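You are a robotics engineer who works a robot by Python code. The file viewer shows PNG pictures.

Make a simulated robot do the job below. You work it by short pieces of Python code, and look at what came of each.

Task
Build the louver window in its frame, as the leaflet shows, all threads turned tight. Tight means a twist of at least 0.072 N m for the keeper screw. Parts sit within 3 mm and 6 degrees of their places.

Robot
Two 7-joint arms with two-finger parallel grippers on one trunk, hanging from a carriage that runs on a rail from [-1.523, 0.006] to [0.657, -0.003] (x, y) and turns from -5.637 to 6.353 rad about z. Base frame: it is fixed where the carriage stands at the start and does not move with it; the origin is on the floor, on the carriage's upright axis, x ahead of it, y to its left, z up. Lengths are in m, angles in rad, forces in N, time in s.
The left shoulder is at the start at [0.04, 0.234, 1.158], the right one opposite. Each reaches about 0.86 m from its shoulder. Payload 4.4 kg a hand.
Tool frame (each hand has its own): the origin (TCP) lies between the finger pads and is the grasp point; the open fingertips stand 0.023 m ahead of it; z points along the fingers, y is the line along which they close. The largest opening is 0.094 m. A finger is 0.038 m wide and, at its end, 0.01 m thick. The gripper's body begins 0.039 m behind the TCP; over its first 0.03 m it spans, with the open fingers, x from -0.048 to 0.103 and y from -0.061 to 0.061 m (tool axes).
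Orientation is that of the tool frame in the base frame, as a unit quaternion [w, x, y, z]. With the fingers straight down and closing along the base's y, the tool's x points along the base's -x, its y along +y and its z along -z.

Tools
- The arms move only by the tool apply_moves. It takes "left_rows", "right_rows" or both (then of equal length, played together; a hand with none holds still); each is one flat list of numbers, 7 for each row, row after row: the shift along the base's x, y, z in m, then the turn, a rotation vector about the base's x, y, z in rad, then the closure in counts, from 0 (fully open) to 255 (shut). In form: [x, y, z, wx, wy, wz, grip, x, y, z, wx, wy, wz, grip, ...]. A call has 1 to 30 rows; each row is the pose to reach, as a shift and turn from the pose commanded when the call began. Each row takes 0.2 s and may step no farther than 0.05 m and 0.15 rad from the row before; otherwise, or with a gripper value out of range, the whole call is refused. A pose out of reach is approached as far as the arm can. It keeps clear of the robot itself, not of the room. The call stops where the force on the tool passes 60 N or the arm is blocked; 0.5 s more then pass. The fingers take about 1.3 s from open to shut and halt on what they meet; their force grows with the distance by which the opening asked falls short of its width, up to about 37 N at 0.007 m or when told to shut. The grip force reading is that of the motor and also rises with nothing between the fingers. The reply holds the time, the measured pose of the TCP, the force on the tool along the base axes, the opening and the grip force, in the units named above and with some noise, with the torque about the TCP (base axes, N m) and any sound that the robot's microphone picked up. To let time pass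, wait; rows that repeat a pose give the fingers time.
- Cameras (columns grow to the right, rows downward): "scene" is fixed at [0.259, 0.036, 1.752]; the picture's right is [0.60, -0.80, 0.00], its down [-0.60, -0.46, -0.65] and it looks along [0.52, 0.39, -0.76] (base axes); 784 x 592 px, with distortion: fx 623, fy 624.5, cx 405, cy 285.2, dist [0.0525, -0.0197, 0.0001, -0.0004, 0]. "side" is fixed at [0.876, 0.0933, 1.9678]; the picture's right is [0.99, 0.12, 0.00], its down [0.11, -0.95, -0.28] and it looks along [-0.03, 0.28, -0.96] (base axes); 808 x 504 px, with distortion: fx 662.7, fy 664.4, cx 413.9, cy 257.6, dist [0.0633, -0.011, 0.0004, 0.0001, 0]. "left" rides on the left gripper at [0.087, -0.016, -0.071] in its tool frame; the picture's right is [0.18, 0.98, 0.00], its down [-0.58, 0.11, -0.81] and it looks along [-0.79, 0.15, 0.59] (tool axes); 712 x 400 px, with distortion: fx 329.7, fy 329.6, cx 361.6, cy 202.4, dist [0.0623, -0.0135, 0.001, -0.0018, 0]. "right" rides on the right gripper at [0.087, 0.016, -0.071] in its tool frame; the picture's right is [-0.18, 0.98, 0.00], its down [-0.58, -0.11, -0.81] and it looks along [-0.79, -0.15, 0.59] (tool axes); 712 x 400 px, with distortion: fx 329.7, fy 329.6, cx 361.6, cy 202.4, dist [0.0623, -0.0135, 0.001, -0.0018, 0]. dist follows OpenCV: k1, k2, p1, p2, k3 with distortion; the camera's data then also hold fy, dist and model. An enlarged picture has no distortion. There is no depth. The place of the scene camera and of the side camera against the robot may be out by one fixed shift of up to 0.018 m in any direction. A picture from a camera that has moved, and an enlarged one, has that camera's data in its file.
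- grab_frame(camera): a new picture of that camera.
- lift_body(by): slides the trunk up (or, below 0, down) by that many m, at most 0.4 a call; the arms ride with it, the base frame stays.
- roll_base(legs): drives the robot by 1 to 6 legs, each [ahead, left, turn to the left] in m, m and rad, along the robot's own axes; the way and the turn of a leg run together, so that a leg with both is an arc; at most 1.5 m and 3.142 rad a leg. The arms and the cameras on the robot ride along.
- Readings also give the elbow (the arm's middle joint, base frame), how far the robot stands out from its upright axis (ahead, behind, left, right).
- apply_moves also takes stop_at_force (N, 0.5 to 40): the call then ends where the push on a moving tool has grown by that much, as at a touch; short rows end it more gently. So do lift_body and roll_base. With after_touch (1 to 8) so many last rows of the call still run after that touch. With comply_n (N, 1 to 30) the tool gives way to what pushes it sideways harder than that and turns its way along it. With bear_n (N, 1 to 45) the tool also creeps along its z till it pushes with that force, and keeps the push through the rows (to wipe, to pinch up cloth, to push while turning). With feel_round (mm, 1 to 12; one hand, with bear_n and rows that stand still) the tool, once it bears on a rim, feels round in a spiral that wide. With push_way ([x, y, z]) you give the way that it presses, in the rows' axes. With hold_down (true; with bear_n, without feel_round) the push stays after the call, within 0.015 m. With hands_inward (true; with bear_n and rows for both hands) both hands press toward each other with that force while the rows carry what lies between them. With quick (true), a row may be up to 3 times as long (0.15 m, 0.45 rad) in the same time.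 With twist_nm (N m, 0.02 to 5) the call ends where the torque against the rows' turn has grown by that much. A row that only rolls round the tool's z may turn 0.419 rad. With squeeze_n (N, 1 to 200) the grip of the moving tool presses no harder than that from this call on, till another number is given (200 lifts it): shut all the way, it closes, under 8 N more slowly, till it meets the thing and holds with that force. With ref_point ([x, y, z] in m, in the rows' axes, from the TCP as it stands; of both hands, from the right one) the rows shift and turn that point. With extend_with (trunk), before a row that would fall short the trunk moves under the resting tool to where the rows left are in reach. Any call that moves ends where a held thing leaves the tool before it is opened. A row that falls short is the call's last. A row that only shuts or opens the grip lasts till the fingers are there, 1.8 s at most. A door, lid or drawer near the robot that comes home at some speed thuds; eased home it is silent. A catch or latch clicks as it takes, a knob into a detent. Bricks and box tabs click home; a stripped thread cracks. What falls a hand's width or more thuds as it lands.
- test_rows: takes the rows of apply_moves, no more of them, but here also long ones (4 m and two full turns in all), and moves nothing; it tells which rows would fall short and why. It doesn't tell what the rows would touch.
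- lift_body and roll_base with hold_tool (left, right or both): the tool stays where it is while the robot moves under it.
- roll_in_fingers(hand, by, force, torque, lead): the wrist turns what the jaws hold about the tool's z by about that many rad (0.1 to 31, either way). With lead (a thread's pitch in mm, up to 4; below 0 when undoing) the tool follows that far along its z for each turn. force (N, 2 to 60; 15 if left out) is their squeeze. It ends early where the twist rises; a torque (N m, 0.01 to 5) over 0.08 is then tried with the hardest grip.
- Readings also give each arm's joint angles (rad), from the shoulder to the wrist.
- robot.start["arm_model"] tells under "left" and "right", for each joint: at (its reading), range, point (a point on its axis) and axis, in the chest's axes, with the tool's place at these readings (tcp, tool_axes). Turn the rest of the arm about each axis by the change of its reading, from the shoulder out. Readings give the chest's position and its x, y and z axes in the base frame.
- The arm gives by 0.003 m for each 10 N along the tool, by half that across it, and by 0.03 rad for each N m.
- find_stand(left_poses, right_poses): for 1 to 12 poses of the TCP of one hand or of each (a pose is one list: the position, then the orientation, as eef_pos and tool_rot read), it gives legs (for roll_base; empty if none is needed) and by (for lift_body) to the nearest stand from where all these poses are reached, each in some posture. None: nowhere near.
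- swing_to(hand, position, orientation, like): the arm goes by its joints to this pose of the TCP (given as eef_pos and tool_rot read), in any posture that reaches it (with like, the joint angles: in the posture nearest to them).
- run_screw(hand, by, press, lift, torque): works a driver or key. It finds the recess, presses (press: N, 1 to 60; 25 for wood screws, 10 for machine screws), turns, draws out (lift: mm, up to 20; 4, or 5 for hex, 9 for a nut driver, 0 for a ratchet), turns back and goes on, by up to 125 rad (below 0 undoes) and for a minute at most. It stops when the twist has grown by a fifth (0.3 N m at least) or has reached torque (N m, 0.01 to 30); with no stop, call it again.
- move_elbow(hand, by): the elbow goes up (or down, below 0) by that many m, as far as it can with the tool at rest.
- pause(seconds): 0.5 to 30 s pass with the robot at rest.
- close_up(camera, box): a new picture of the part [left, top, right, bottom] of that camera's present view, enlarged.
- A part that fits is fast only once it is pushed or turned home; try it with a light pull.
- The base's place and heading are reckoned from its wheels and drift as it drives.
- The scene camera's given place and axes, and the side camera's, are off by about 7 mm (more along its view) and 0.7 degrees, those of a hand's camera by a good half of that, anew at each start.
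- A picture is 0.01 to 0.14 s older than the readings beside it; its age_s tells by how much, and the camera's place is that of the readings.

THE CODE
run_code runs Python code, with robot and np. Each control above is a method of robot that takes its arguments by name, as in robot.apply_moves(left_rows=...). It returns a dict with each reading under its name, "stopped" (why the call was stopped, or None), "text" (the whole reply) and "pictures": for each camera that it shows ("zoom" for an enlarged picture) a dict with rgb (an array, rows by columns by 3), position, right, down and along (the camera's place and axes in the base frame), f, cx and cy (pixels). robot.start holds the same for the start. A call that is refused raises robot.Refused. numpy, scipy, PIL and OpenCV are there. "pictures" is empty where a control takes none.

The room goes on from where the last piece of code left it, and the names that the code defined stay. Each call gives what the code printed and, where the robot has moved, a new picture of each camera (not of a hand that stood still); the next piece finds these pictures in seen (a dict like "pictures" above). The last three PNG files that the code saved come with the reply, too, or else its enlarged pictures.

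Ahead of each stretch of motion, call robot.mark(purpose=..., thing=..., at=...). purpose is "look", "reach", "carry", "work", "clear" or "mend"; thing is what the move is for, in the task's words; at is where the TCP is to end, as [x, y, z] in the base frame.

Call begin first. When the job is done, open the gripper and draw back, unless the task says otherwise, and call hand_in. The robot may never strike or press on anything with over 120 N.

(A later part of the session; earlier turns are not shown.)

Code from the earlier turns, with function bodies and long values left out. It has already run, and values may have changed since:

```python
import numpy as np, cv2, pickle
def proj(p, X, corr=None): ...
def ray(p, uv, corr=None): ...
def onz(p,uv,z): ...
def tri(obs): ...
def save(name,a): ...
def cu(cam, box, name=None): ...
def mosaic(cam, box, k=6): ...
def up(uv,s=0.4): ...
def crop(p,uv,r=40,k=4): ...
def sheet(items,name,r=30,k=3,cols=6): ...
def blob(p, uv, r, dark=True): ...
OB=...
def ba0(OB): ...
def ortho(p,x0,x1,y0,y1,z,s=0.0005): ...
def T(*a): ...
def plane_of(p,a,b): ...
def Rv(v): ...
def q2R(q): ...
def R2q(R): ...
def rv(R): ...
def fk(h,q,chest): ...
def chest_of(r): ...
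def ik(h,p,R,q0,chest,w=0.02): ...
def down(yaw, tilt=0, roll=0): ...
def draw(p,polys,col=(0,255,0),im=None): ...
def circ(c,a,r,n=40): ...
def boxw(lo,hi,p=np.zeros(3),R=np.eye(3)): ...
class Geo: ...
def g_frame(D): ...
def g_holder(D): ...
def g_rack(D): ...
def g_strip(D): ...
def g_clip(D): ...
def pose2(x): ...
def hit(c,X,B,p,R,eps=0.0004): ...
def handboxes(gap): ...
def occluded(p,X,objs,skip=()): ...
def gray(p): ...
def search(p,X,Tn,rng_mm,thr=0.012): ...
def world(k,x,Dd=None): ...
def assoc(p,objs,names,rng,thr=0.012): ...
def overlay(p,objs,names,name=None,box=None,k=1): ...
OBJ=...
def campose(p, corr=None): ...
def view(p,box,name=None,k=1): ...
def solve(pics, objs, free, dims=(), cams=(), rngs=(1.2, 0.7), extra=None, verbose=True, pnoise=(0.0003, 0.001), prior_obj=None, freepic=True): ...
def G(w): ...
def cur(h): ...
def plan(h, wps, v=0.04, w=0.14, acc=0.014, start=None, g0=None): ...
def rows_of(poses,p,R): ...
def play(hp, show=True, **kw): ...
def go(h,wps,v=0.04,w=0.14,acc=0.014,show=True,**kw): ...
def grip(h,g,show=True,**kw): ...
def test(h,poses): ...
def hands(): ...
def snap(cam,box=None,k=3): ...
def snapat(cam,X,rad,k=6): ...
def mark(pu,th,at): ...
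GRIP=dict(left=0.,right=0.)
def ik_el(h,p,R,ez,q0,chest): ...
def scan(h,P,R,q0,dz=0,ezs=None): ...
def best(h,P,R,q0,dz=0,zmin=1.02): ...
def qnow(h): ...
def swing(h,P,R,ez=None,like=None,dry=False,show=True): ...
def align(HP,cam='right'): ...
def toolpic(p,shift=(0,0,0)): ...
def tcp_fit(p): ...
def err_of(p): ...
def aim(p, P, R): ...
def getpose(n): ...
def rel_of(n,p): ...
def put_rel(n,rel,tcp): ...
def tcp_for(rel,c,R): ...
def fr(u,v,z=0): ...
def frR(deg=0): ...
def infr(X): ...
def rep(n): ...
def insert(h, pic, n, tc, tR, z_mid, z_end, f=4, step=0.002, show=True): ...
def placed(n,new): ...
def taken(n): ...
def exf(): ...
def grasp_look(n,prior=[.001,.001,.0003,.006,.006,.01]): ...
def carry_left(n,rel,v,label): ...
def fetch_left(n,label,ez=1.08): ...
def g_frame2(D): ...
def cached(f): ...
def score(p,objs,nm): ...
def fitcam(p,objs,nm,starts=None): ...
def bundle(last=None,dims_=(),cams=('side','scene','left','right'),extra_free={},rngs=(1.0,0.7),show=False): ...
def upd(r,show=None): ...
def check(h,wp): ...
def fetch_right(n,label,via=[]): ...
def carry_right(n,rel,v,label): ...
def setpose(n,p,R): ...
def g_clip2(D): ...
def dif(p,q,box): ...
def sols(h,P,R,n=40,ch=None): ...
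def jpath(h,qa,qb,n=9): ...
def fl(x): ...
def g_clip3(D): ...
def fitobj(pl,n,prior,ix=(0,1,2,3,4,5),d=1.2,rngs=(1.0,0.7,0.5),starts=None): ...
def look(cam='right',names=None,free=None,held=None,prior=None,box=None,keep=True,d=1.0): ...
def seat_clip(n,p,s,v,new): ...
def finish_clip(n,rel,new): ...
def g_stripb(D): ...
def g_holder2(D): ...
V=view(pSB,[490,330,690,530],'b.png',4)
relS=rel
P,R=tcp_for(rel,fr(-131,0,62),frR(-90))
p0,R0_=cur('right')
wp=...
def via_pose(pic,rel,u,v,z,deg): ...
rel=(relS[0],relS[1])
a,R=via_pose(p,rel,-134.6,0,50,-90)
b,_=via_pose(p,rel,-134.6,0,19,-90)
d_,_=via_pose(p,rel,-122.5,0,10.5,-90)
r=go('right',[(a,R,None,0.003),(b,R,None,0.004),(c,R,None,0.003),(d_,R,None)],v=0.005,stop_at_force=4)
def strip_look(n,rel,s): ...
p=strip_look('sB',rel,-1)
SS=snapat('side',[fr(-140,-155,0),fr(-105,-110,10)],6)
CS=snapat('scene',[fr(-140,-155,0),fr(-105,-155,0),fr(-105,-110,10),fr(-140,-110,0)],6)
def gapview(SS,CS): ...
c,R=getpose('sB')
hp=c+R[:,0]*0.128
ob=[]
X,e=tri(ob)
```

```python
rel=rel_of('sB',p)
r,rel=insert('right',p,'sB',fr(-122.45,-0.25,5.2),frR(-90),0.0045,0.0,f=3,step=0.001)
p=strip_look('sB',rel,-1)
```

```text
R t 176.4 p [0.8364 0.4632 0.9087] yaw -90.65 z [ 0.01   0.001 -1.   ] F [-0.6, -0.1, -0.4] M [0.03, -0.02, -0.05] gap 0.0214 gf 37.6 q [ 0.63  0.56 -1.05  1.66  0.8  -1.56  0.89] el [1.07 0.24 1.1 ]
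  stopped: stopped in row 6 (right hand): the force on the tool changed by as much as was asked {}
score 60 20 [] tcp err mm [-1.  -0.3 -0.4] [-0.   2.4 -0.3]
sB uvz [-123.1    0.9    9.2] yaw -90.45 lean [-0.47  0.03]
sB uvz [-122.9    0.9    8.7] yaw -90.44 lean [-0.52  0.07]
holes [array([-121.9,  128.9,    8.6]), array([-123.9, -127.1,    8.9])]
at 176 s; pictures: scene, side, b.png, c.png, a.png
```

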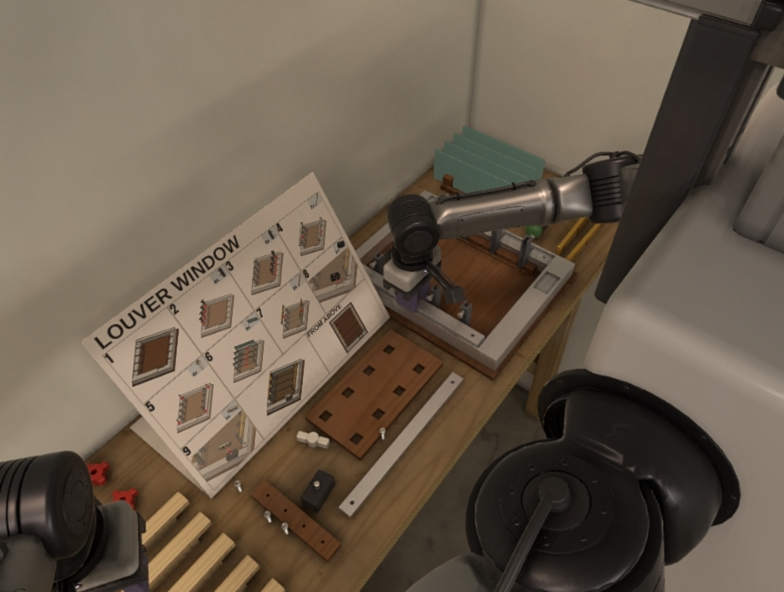

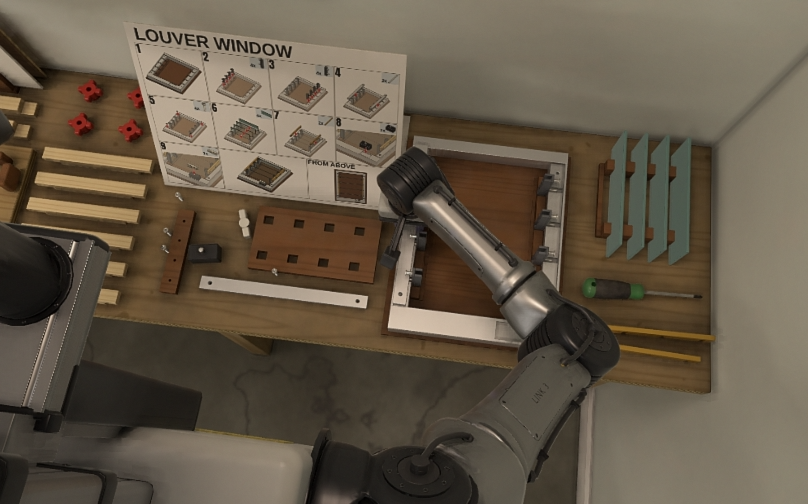

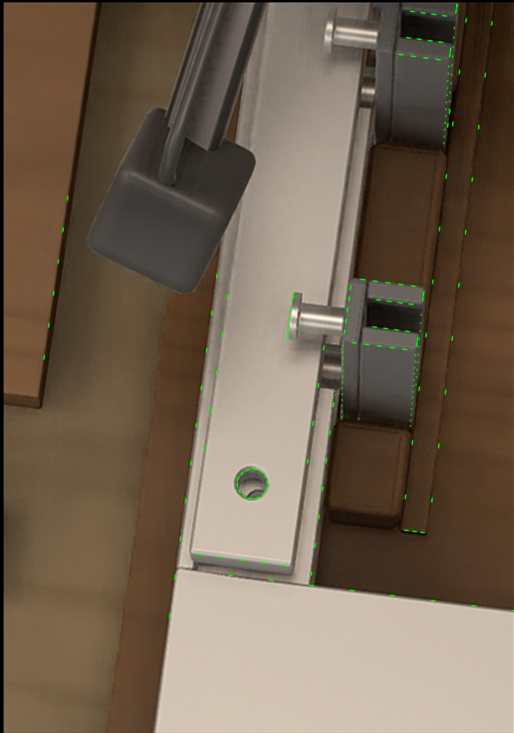

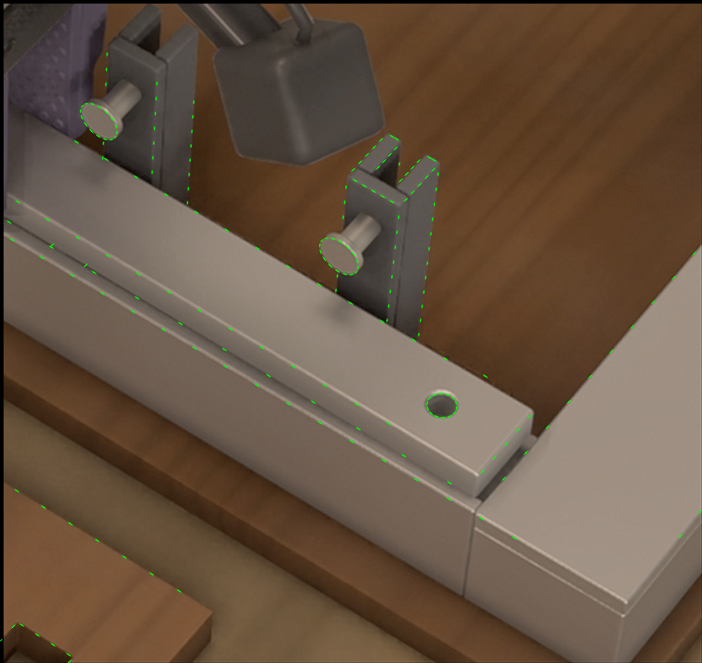

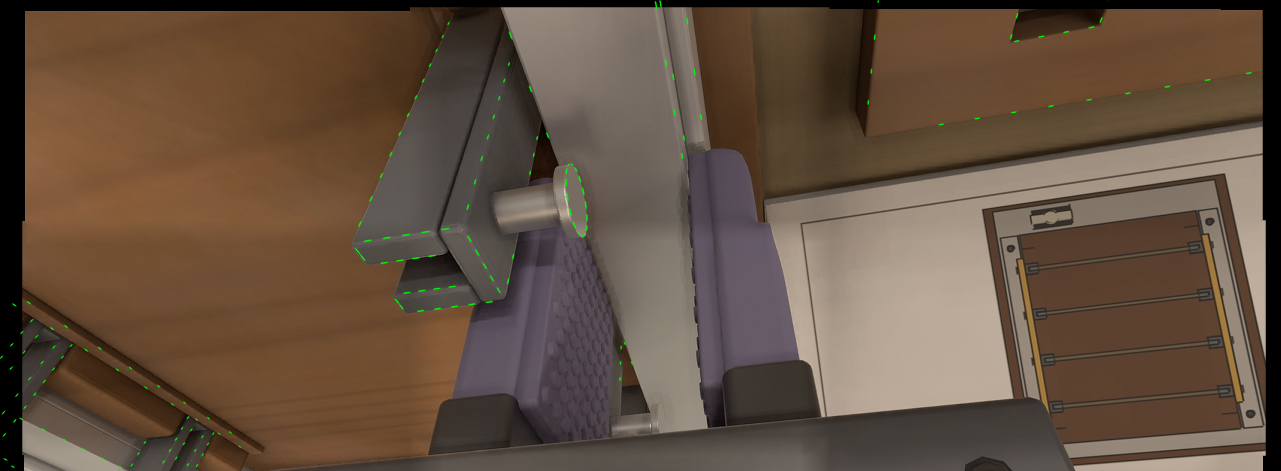

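```python
def nudge(h,dp,dr=(0,0,0),n=2,show=False,**kw):
    rows=[]
    for i in range(n): rows+=[float(x) for x in np.r_[np.array(dp)*(i+1)/n,np.array(dr)*(i+1)/n,GRIP[h]]]
    return upd(robot.apply_moves(**{h+'_rows':rows},**kw),h if show else None)
def strip_meas(n,rel,s):
    p=look(held=(n,rel),keep=False)
    SS=snapat('side',[fr(s*150,-160,0),fr(s*100,-50,40)],14); CS=snapat('scene',[fr(s*150,-160,0),fr(s*100,-160,0),fr(s*100,-50,40),fr(s*150,-50,0)],10)
    c,R=getpose(n); hp=c+R[:,0]*0.128; ob=[]
    for q in (SS,CS):
        u,ab=blob(q,proj(q,hp),q['f']*0.0031/np.linalg.norm(hp-q['position'])); ob.append((q,u))
    X,e=tri(ob); print('centre',infr(c).round(1),'near hole by hand cam',infr(hp).round(1),'by fixed cams',infr(X).round(1),(e*1e3).round(2)); rep(n)
    overlay(SS,OBJ,list(OBJ),'b.png',k=1.0); overlay(CS,OBJ,list(OBJ),'c.png',k=1.0); return p,infr(X)
Qf=frR()
r=nudge('right',Qf@np.array([0.9,-1.0,0.7])*1e-3,[0,0,np.radians(0.45)],show=True)
p,hx=strip_meas('sB',relS,-1)
```

```text
R t 176.8 p [0.8352 0.4608 0.9094] yaw -90.16 z [ 0.007  0.001 -1.   ] F [0.1, 0.2, -0.9] M [0.01, 0.01, -0.03] gap 0.0214 gf 37.3 q [ 0.63  0.56 -1.05  1.66  0.81 -1.56  0.88] el [1.07 0.24 1.1 ]
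score 58 33 [] tcp err mm [ 1.   1.  -0.7] [ 0.4 -0.7  0.3]
centre [-122.3    0.1    9.6] near hole by hand cam [-122.  -127.9    9.5] by fixed cams [-122.2 -128.4    9.7] [0.03 0.03]
sB uvz [-122.3    0.1    9.6] yaw -89.85 lean [-0.45 -0.04]
at 177 s; pictures: scene, side, b.png, c.png
```

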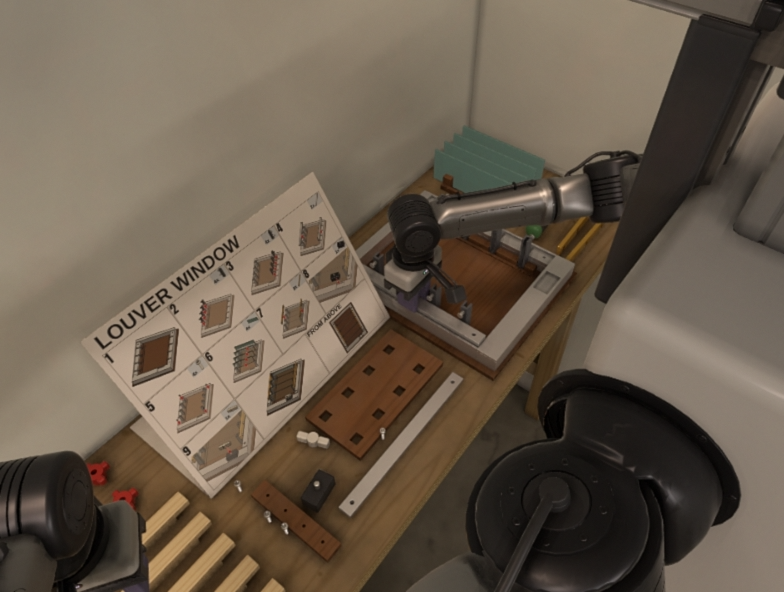

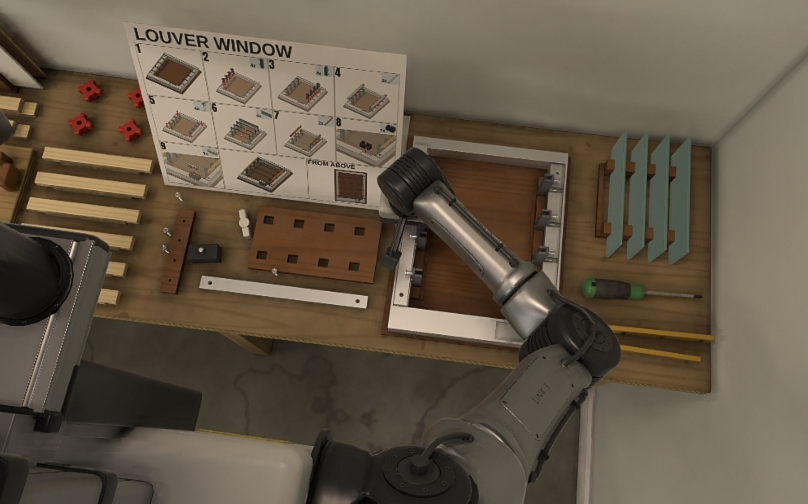

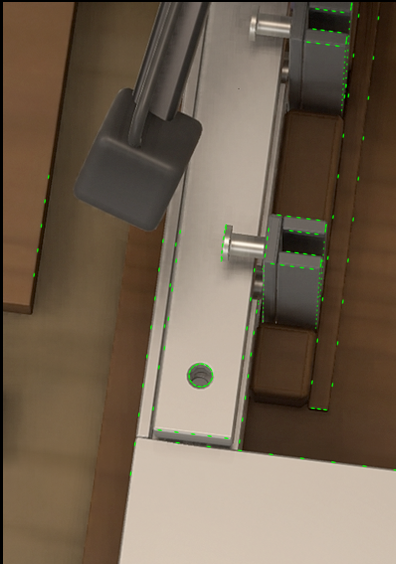

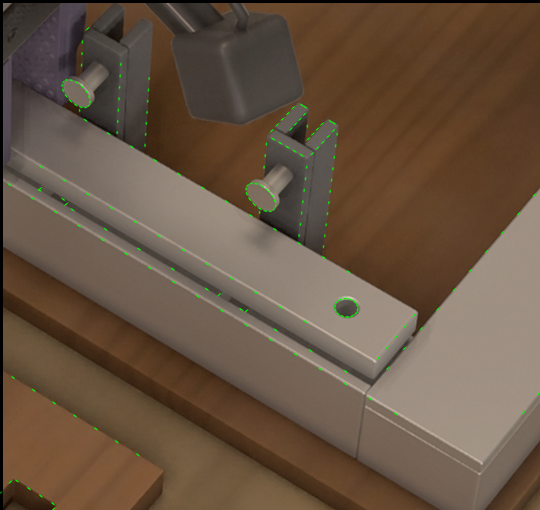

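```python
r=nudge('right',[0,0.0001,-0.0044],n=4,show=True,stop_at_force=3)
p,hx=strip_meas('sB',relS,-1)
```

```text
R t 178.0 p [0.8358 0.461  0.9059] yaw -90.16 z [ 0.007  0.001 -1.   ] F [-0.1, -0.7, -0.4] M [-0.04, -0.01, 0.03] gap 0.0214 gf 36.8 q [ 0.62  0.56 -1.05  1.66  0.8  -1.55  0.88] el [1.07 0.23 1.1 ]
score 56 27 [] tcp err mm [ 0.2  0.7 -1.3] [ 0.1 -0.1  0.3]
centre [-122.5   -0.1    5.4] near hole by hand cam [-122.1 -128.1    5.4] by fixed cams [-122.4 -128.5    5.6] [0.03 0.03]
sB uvz [-122.5   -0.1    5.4] yaw -89.85 lean [-0.41 -0.03]
at 178 s; pictures: scene, right, side, b.png, c.png
```

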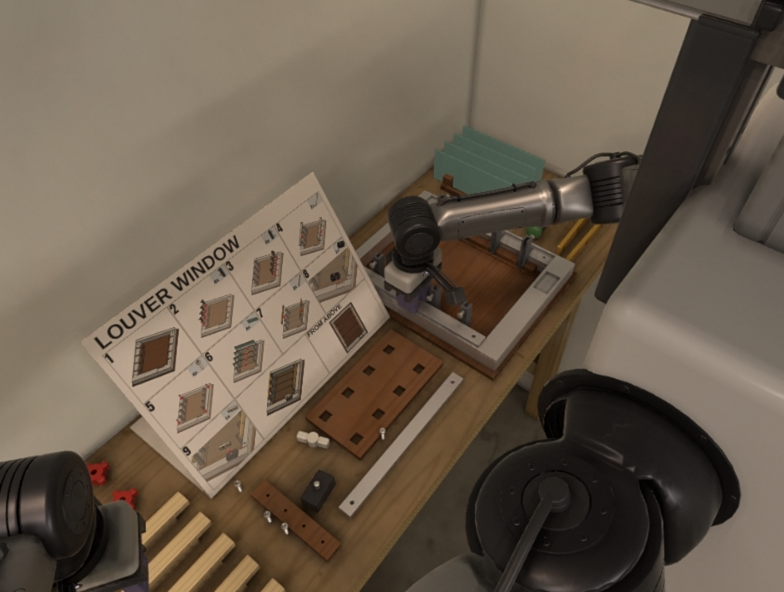

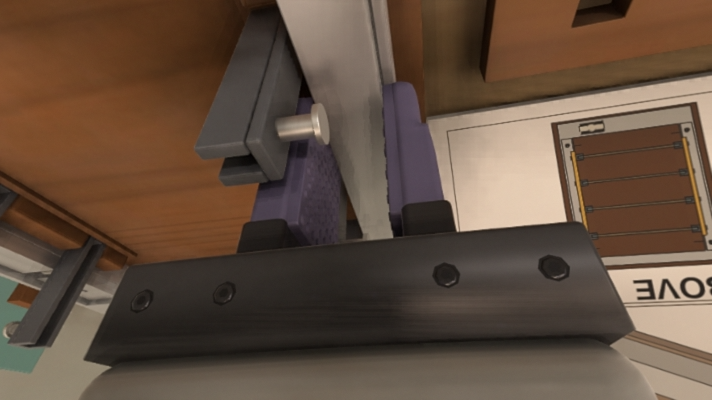

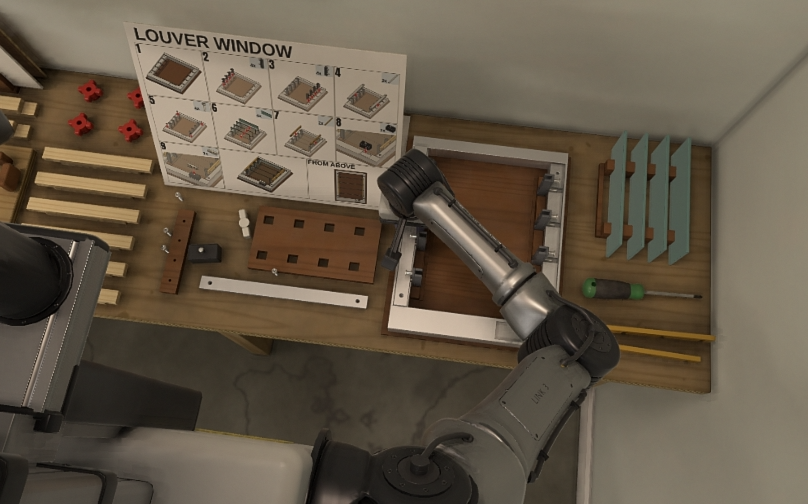

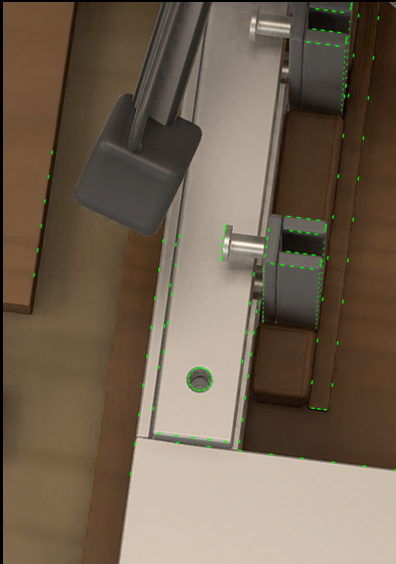

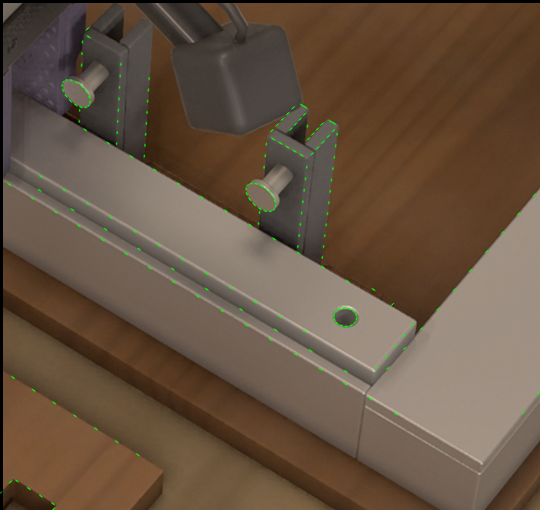

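```python
SC={n:tri([(o[0],o[2]) for o in OB if o[1]==n and o[0]['cam'] in('side','scene','left')]) for n in['sc1','sc2','sc3','sc4']}; print(SC)
print(tri([(o[0],o[2]) for o in OB if o[1]=='sc4' and o[0]['cam'] in('side','scene')]+[(V,(277,608))]))
SC={n:v[0] for n,v in SC.items()}
mark('clear','left keeper strip',cur('right')[0]+[0,0,0.05])
r=grip('right',G(0.029),show=False)
placed('sB','kL'); setpose('kL',fr(-122.5,-0.2,3.05),frR(-90))
c,Rs=getpose('sA'); Rg=Rs@np.diag([1,-1,-1.]); Pg=c+[0.0045,0,0.023-0.004]
p0,R0_=cur('right')
r=go('right',[(p0+[0,0,0.004],R0_,None)],show=False) if False else r
mark('reach','second keeper strip',Pg)
wp=[(p0+[0,0,0.062],R0_,None,0.012,0.02),((0.74,0.37,0.965),down(-40),None,0.04),(Pg+[0.012,0,0.06],Rg,G(0.027),0.03),(Pg+[0.001,-0.001,0.028],Rg,None,0,0.02)]; check('right',wp+[(Pg,Rg)])
r=go('right',wp)
p=look(); q=overlay(p,OBJ,list(OBJ),None,k=0.75); a,Q=tcp_fit(p); print(a-Pg)
SA=snap('side',[370,130,450,345],6); print(fitobj([SA],'kL',[.001,.001,.0001,.001,.001,.004],d=0.5)); rep('kL')
overlay(p,OBJ,list(OBJ),'a.png',k=0.75); overlay(SA,OBJ,['kL'],'b.png')
```

```text
{'sc1': (array([0.4218, 0.4705, 0.866 ]), array([0.0001, 0.0002, 0.0002])), 'sc2': (array([0.4165, 0.4039, 0.8652]), array([0.    , 0.0001, 0.0001])), 'sc3': (array([0.4191, 0.3728, 0.8655]), array([0.0001, 0.0002, 0.0002])), 'sc4': (array([0.6139, 0.3551, 0.8654]), array([0.0002, 0.0001, 0.0001]))}
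(array([0.6139, 0.3552, 0.8651]), array([0.0002, 0.0001, 0.0001]))
R t 182.7 p [0.6377 0.321  0.8947] yaw -0.23 z [ 0.002 -0.    -1.   ] F [-0.5, -0.5, -0.5] M [0.03, -0.03, -0.03] gap 0.0274 gf 0.2 q [ 0.74  0.26 -1.56  1.79  0.75 -1.55 -0.06] el [0.96 0.28 1.08]
score 43 16 [] tcp err mm [ 0.5  0.9 -0.9] [-2.8 -0.3  0.2]
[ 0.001  -0.0018  0.027 ]
[np.float64(54.9), np.float64(54.9), np.float64(54.8), np.float64(54.5), np.float64(50.2), np.float64(49.4), np.float64(30.0)]
kL uvz [-122.1    0.2    3. ] yaw -89.96 lean [-0.  0.]
at 183 s; pictures: scene, right, side, a.png, b.png
```

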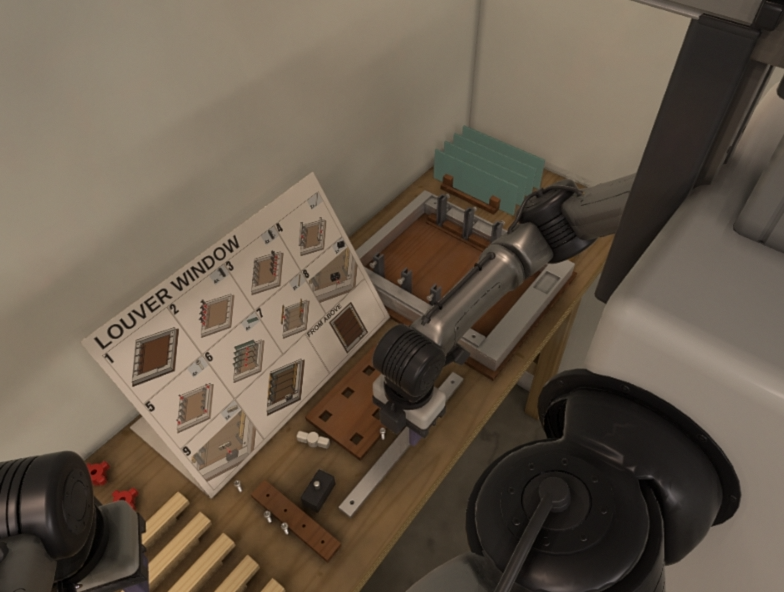

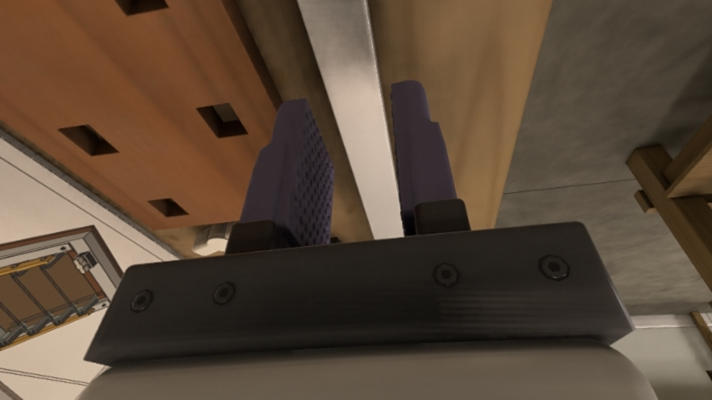

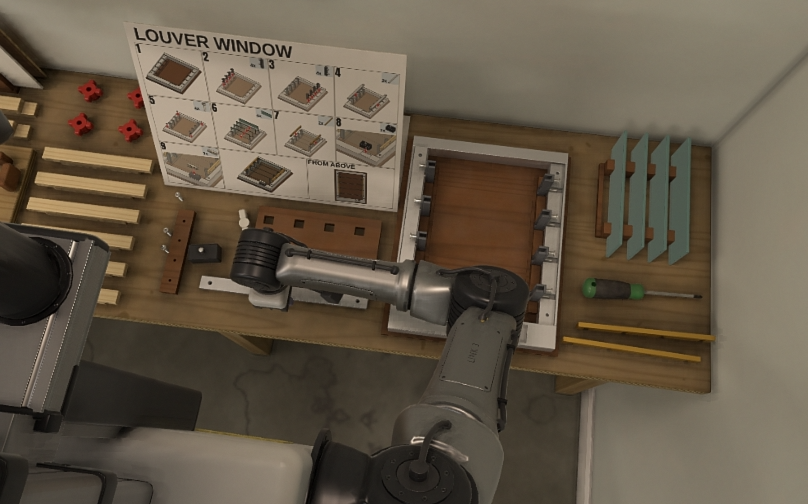

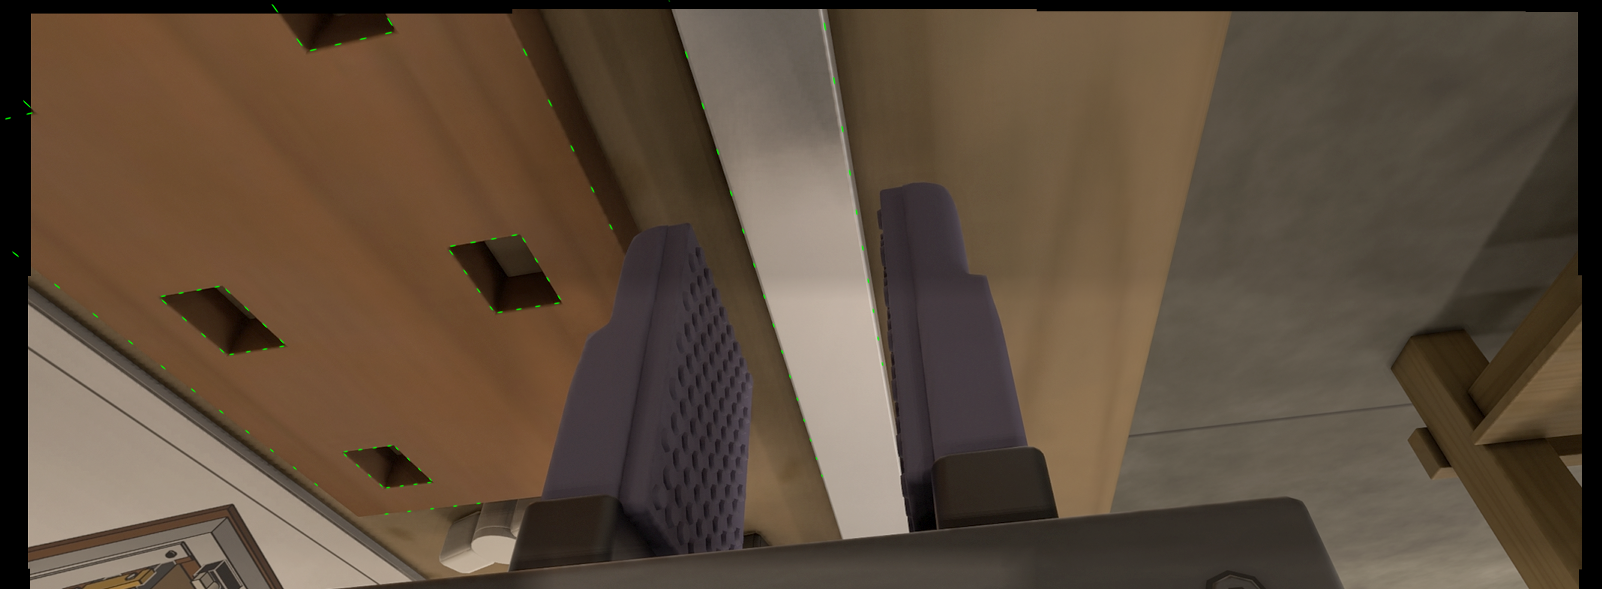

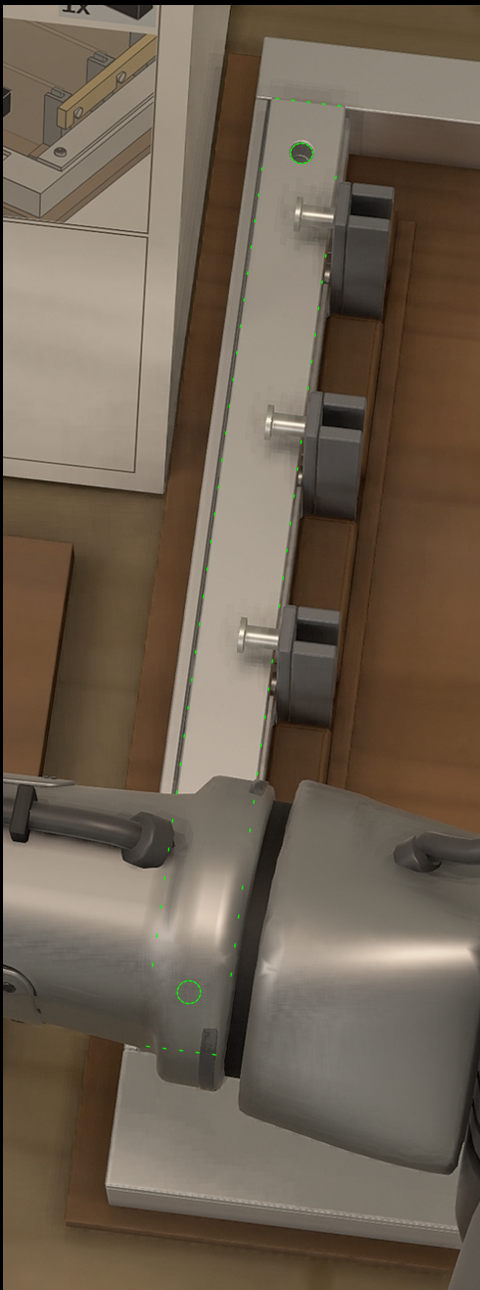

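```python
a,Q=tcp_fit(p); d=Pg+[0,-0.0007,0]-a
p0,R0_=cur('right')
r=go('right',[(p0+[d[0],d[1],-0.010],R0_,None),(p0+d,R0_,None)],v=0.007)
r=grip('right',255); assert 0.02<r['right_finger_gap']<0.023
p,rel=grasp_look('sA'); print(rel[0],rv(rel[1]@np.diag([1,-1,-1.]))); relS=rel
P,R=tcp_for(rel,fr(135,-1.0,62),frR(-90)); p0,R0_=cur('right'); print(P)
mark('carry','keeper strip, right jamb',tcp_for(rel,fr(122.5,0,5),frR(-90))[0])
wp=[(p0+[0,0,0.05],R0_,None,0.012,0.02),((0.68,0.325,0.972),down(-6),None,0.04),((0.95,0.41,0.975),down(-62),None,0.06),(P+[-0.01,-0.005,0.01],R,None,0.01),(P,R,None,0,0.015)]; check('right',wp)
r=go('right',wp,v=0.04,w=0.12,acc=0.01); assert not r['stopped']
def strip_meas(n,rel,s):
    p=look(held=(n,rel),keep=False); c,R=getpose(n); out=[]
    for k in (1,-1):
        hp=c+R[:,0]*0.128*k; ob=[]; ims=[]
        for cam in ('side','scene'):
            q=snapat(cam,hp,16)
            try:
                u,ab=blob(q,proj(q,hp),q['f']*0.0031/np.linalg.norm(hp-q['position'])); ob.append((q,u)); print('  ',cam,infr(onz(q,u,hp[2])).round(1),end='')
            except Exception as e: pass
            out.append(overlay(q,OBJ,[n,'frame'],None,k=1.5)['rgb'] if False else draw(view(q,[0,0,190,190],None,1.6),[circ(hp,[0,0,1],0.0032)]))
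        print(' | hole by hand cam',infr(hp).round(1))
    save('b.png',np.hstack(out)); rep(n); return p
p=strip_meas('sA',rel,1); overlay(p,OBJ,list(OBJ),'a.png',k=0.6)
```

```text
R t 184.2 p [0.6356 0.3231 0.8677] yaw -0.23 z [ 0.     0.002 -1.   ] F [-0.7, -0.1, 0.7] M [0.06, 0.04, -0.02] gap 0.0274 gf 0.0 q [ 0.72  0.25 -1.57  1.72  0.72 -1.49 -0.08] el [0.96 0.27 1.08]
R t 184.9 p [0.6358 0.3231 0.8678] yaw -0.23 z [ 0.     0.002 -1.   ] F [-0.4, -0.2, 0.3] M [0.02, -0.01, 0.01] gap 0.0215 gf 36.9 q [ 0.72  0.25 -1.57  1.72  0.72 -1.49 -0.08] el [0.96 0.27 1.08]
  stopped: None {'right_mean force': [-0.1, -0.17, 0.38]}
score 24 23 [] tcp err mm [ 0.5  0.4 -1. ] [-3.5  1.1  0. ]
in hand [-0.0037 -0.0003  0.019 ] [-0.0015  0.     -0.001 ]
[-0.0037 -0.      0.019 ] [0.     0.0011 0.    ]
[1.0936 0.4558 0.9619]
R t 189.4 p [1.0945 0.4555 0.9609] yaw -90.16 z [-0.001  0.004 -1.   ] F [0.1, 1.2, -1.3] M [0.02, 0.04, -0.04] gap 0.0215 gf 37.6 q [ 0.65  1.08 -0.99  1.64  1.16 -1.34  0.47] el [1.21 0.16 1.21]
score 44 38 [] tcp err mm [ 0.4 -0.6 -0.1] [ 0.  -0.7 -2.2]
   side [ 136.1 -130.    60.4]   scene [ 136.2 -130.1   60.4] | hole by hand cam [ 136.3 -129.9   60.4]
   side [136.  126.2  61.3]   scene [135.9 126.1  61.3] | hole by hand cam [136.3 126.1  61.3]
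sA uvz [136.3  -1.9  60.8] yaw -89.99 lean [ 0.04 -0.18]
at 189 s; pictures: scene, right, side, b.png, a.png
```

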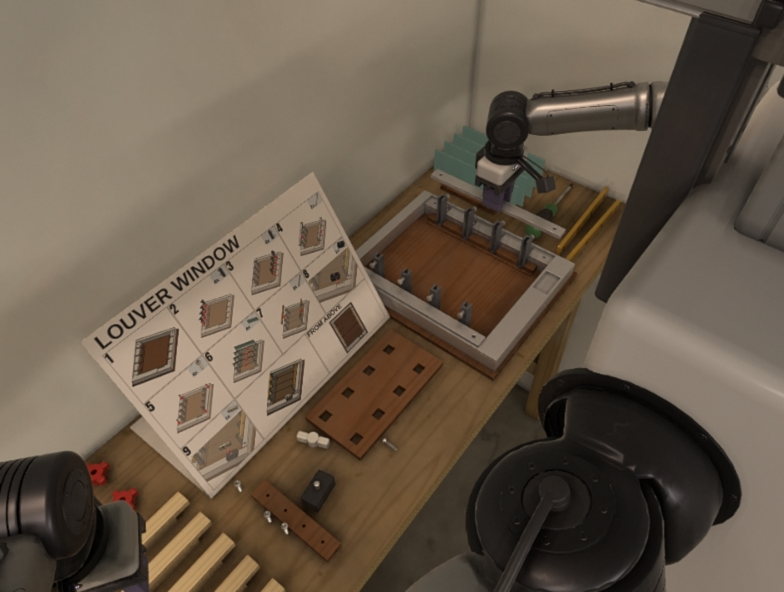

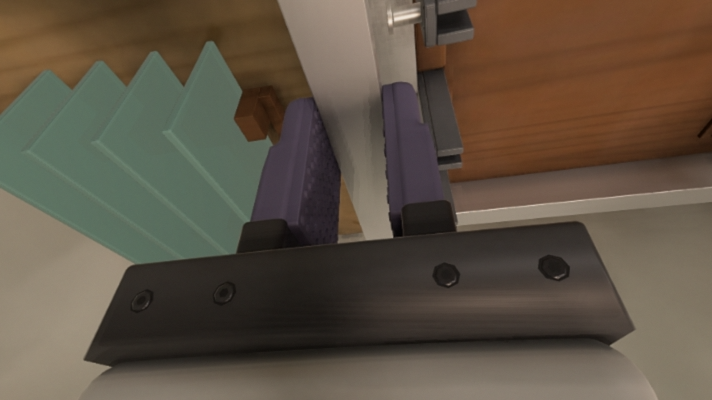

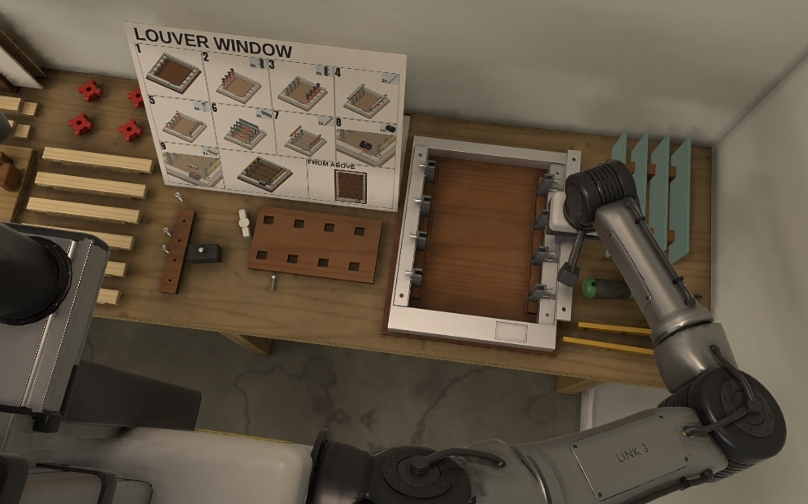

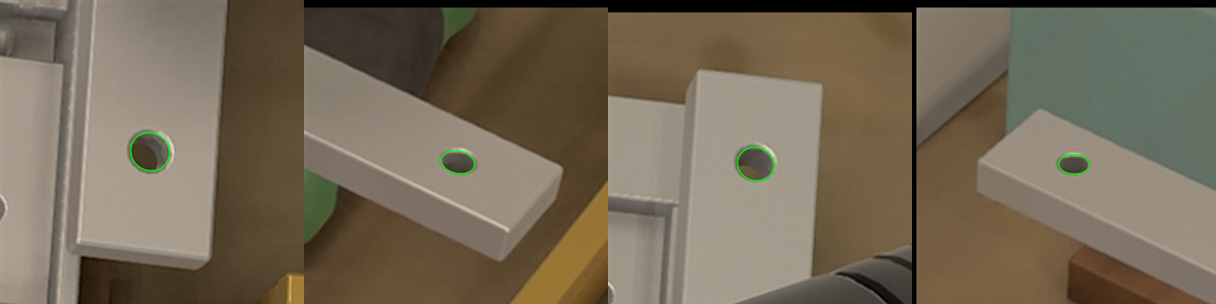

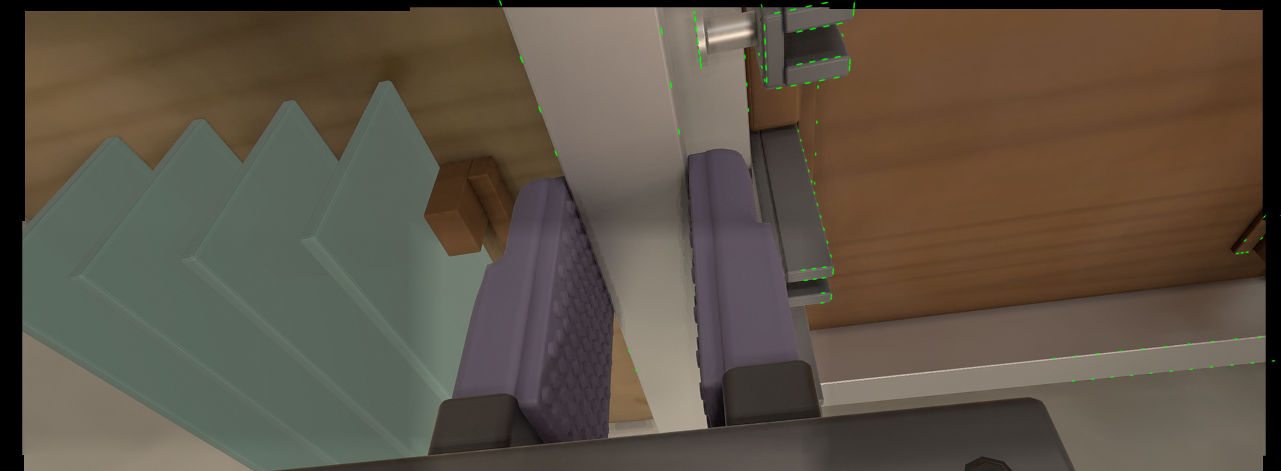

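```python
pGl=p
a,R=via_pose(p,rel,135.5,0.3,50,-90); b,_=via_pose(p,rel,135,0.3,19,-90); c,_=via_pose(p,rel,122.3,0.1,15,-90); d_,_=via_pose(p,rel,122.3,0.1,10.2,-90)
R=cur('right')[1]
r=go('right',[(a,R,None,0.003),(b,R,None,0.004),(c,R,None,0.003),(d_,R,None)],v=0.005,stop_at_force=4)
p=strip_meas('sA',rel,1)
```

```text
R t 192.2 p [1.0808 0.4579 0.9107] yaw -90.16 z [ 0.001  0.004 -1.   ] F [0.5, 1.5, -0.6] M [0.0, 0.01, -0.02] gap 0.0215 gf 36.9 q [ 0.61  1.   -1.01  1.54  1.09 -1.27  0.46] el [1.19 0.17 1.18]
score 29 18 [] tcp err mm [ 0.3  0.  -0.8] [-0.5  2.6 -3.1]
   side [ 122.4 -127.3    9.6]   scene [ 122.7 -127.3    9.6] | hole by hand cam [ 122.3 -126.9    9.6]
   side [122.1 129.   10.3]   scene [122.2 129.   10.3] | hole by hand cam [122.6 129.1  10.3]
sA uvz [122.5   1.1   9.9] yaw -90.05 lean [ 0.07 -0.15]
at 192 s; pictures: scene, right, side, b.png
```

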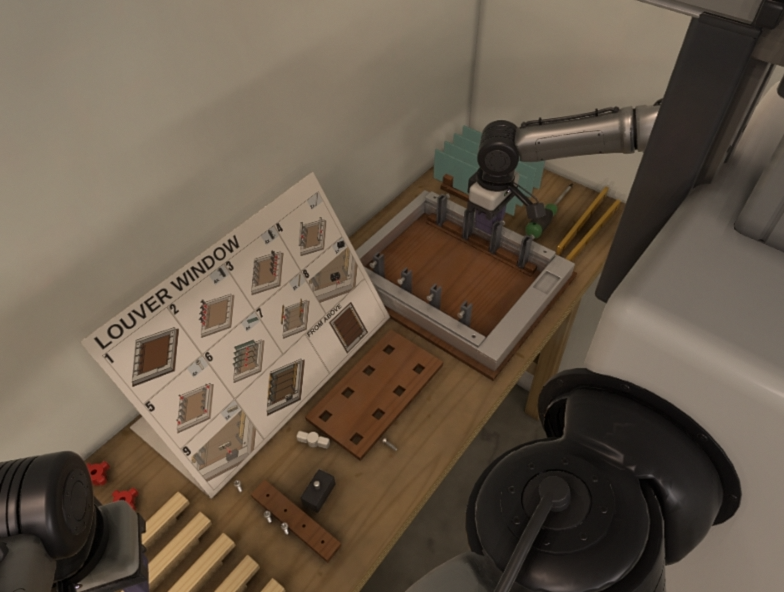

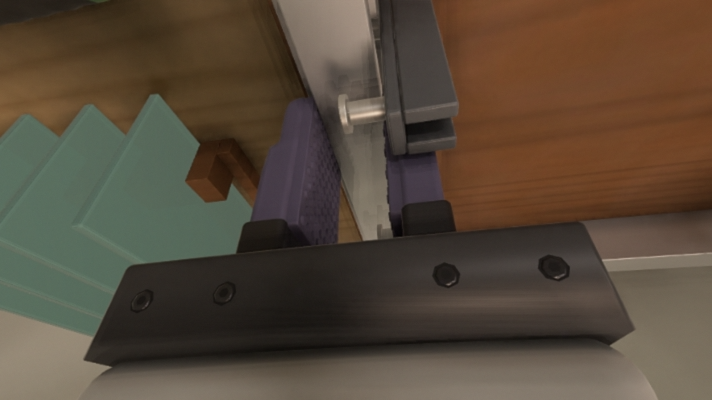

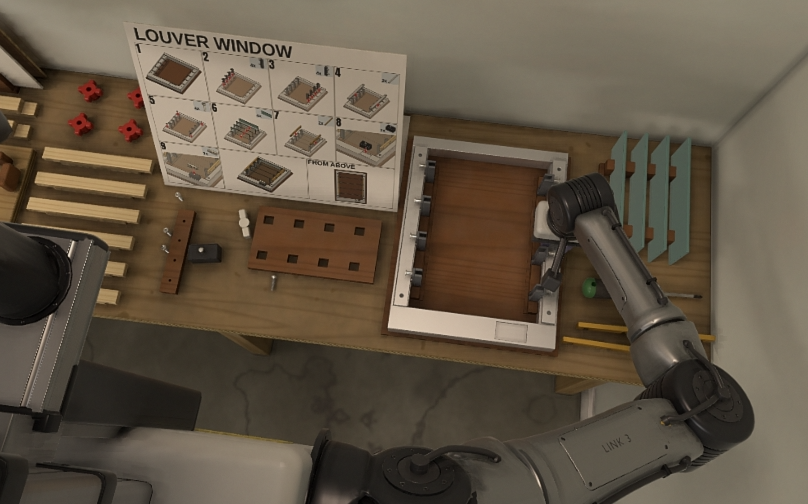

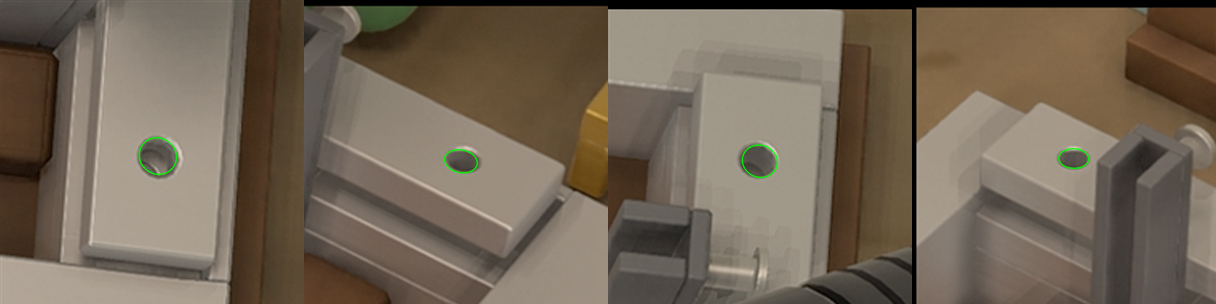

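```python
g=GRIP['right']; rows=[]
for dz in (0,-0.0005,-0.0017,-0.0029,-0.0041,-0.0053): rows+=[0,-0.0009,dz,0,0,0,g]
r=upd(robot.apply_moves(right_rows=rows,stop_at_force=3),'right')
p=strip_meas('sA',rel,1)
```

```text
R t 194.3 p [1.08   0.4585 0.9067] yaw -90.08 z [ 0.     0.014 -1.   ] F [-0.7, -0.7, 1.2] M [0.35, -0.03, 0.02] gap 0.0215 gf 36.6 q [ 0.6   1.   -1.01  1.54  1.08 -1.25  0.46] el [1.19 0.17 1.18]
  stopped: stopped in row 6 (right hand): the force on the tool changed by as much as was asked {}
score 27 15 [] tcp err mm [ 0.9 -0.8 -0.2] [ 2.6  2.4 -2.8]
   side [ 122.2 -127.3    4.6]   scene [ 122.5 -127.4    4.6] | hole by hand cam [ 122.3 -126.9    4.6]
   side [121.9 128.8   8.6]   scene [122.  128.8   8.6] | hole by hand cam [122.1 129.    8.6]
sA uvz [122.2   1.1   6.6] yaw -89.95 lean [ 0.14 -0.9 ]
at 194 s; pictures: scene, right, side, b.png
```

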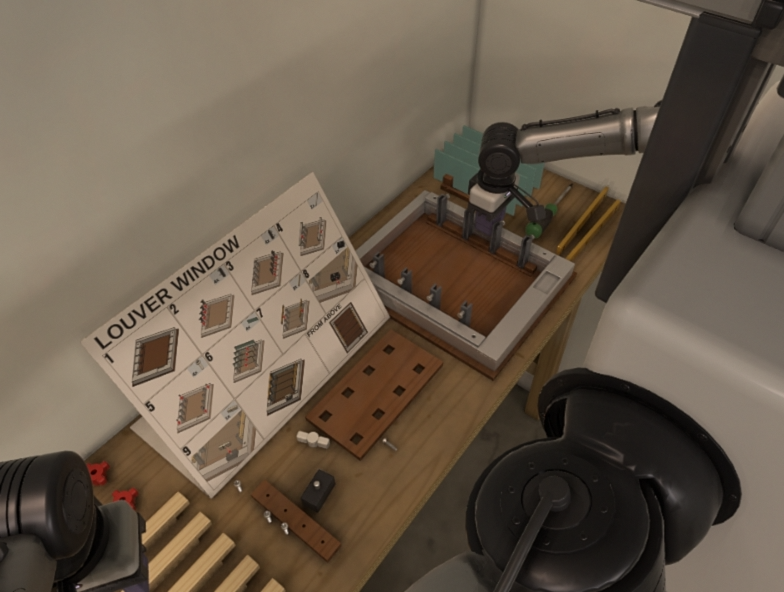

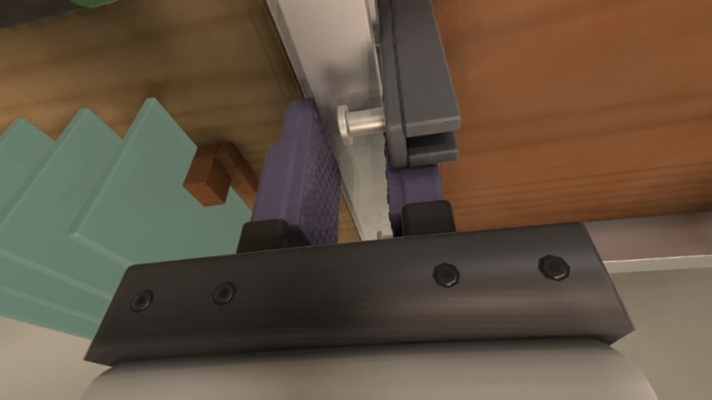

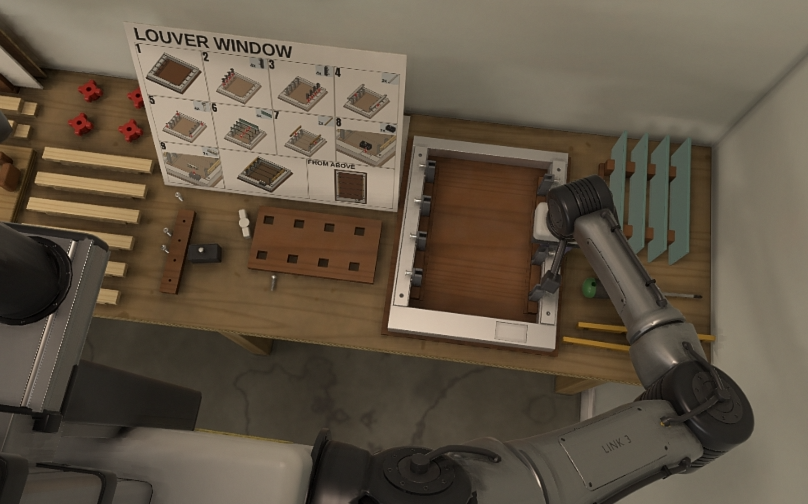

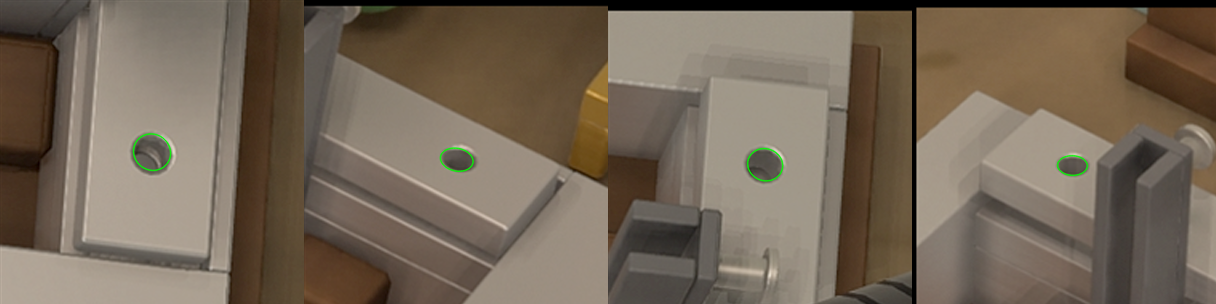

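```python
r=nudge('right',[0.0001,-0.0011,0],n=2,show=True)
p=strip_meas('sA',rel,1)
```

```text
R t 195.0 p [1.0805 0.4568 0.9078] yaw -90.16 z [-0.001  0.007 -1.   ] F [-0.1, 0.9, -1.8] M [0.03, -0.02, 0.04] gap 0.0215 gf 37.0 q [ 0.6   0.99 -1.01  1.54  1.09 -1.26  0.46] el [1.19 0.17 1.18]
score 29 17 [] tcp err mm [ 0.6 -0.  -1.6] [-0.6  1.7  0.1]
   side [ 122.6 -128.5    5.6]   scene [ 123.  -128.6    5.6] | hole by hand cam [ 122.7 -128.     5.6]
   side [122.  127.6   7. ]   scene [122.2 127.7   7. ] | hole by hand cam [122.1 128.    7. ]
sA uvz [122.4  -0.    6.3] yaw -89.87 lean [ 0.18 -0.31]
at 195 s; pictures: scene, side, b.png
```

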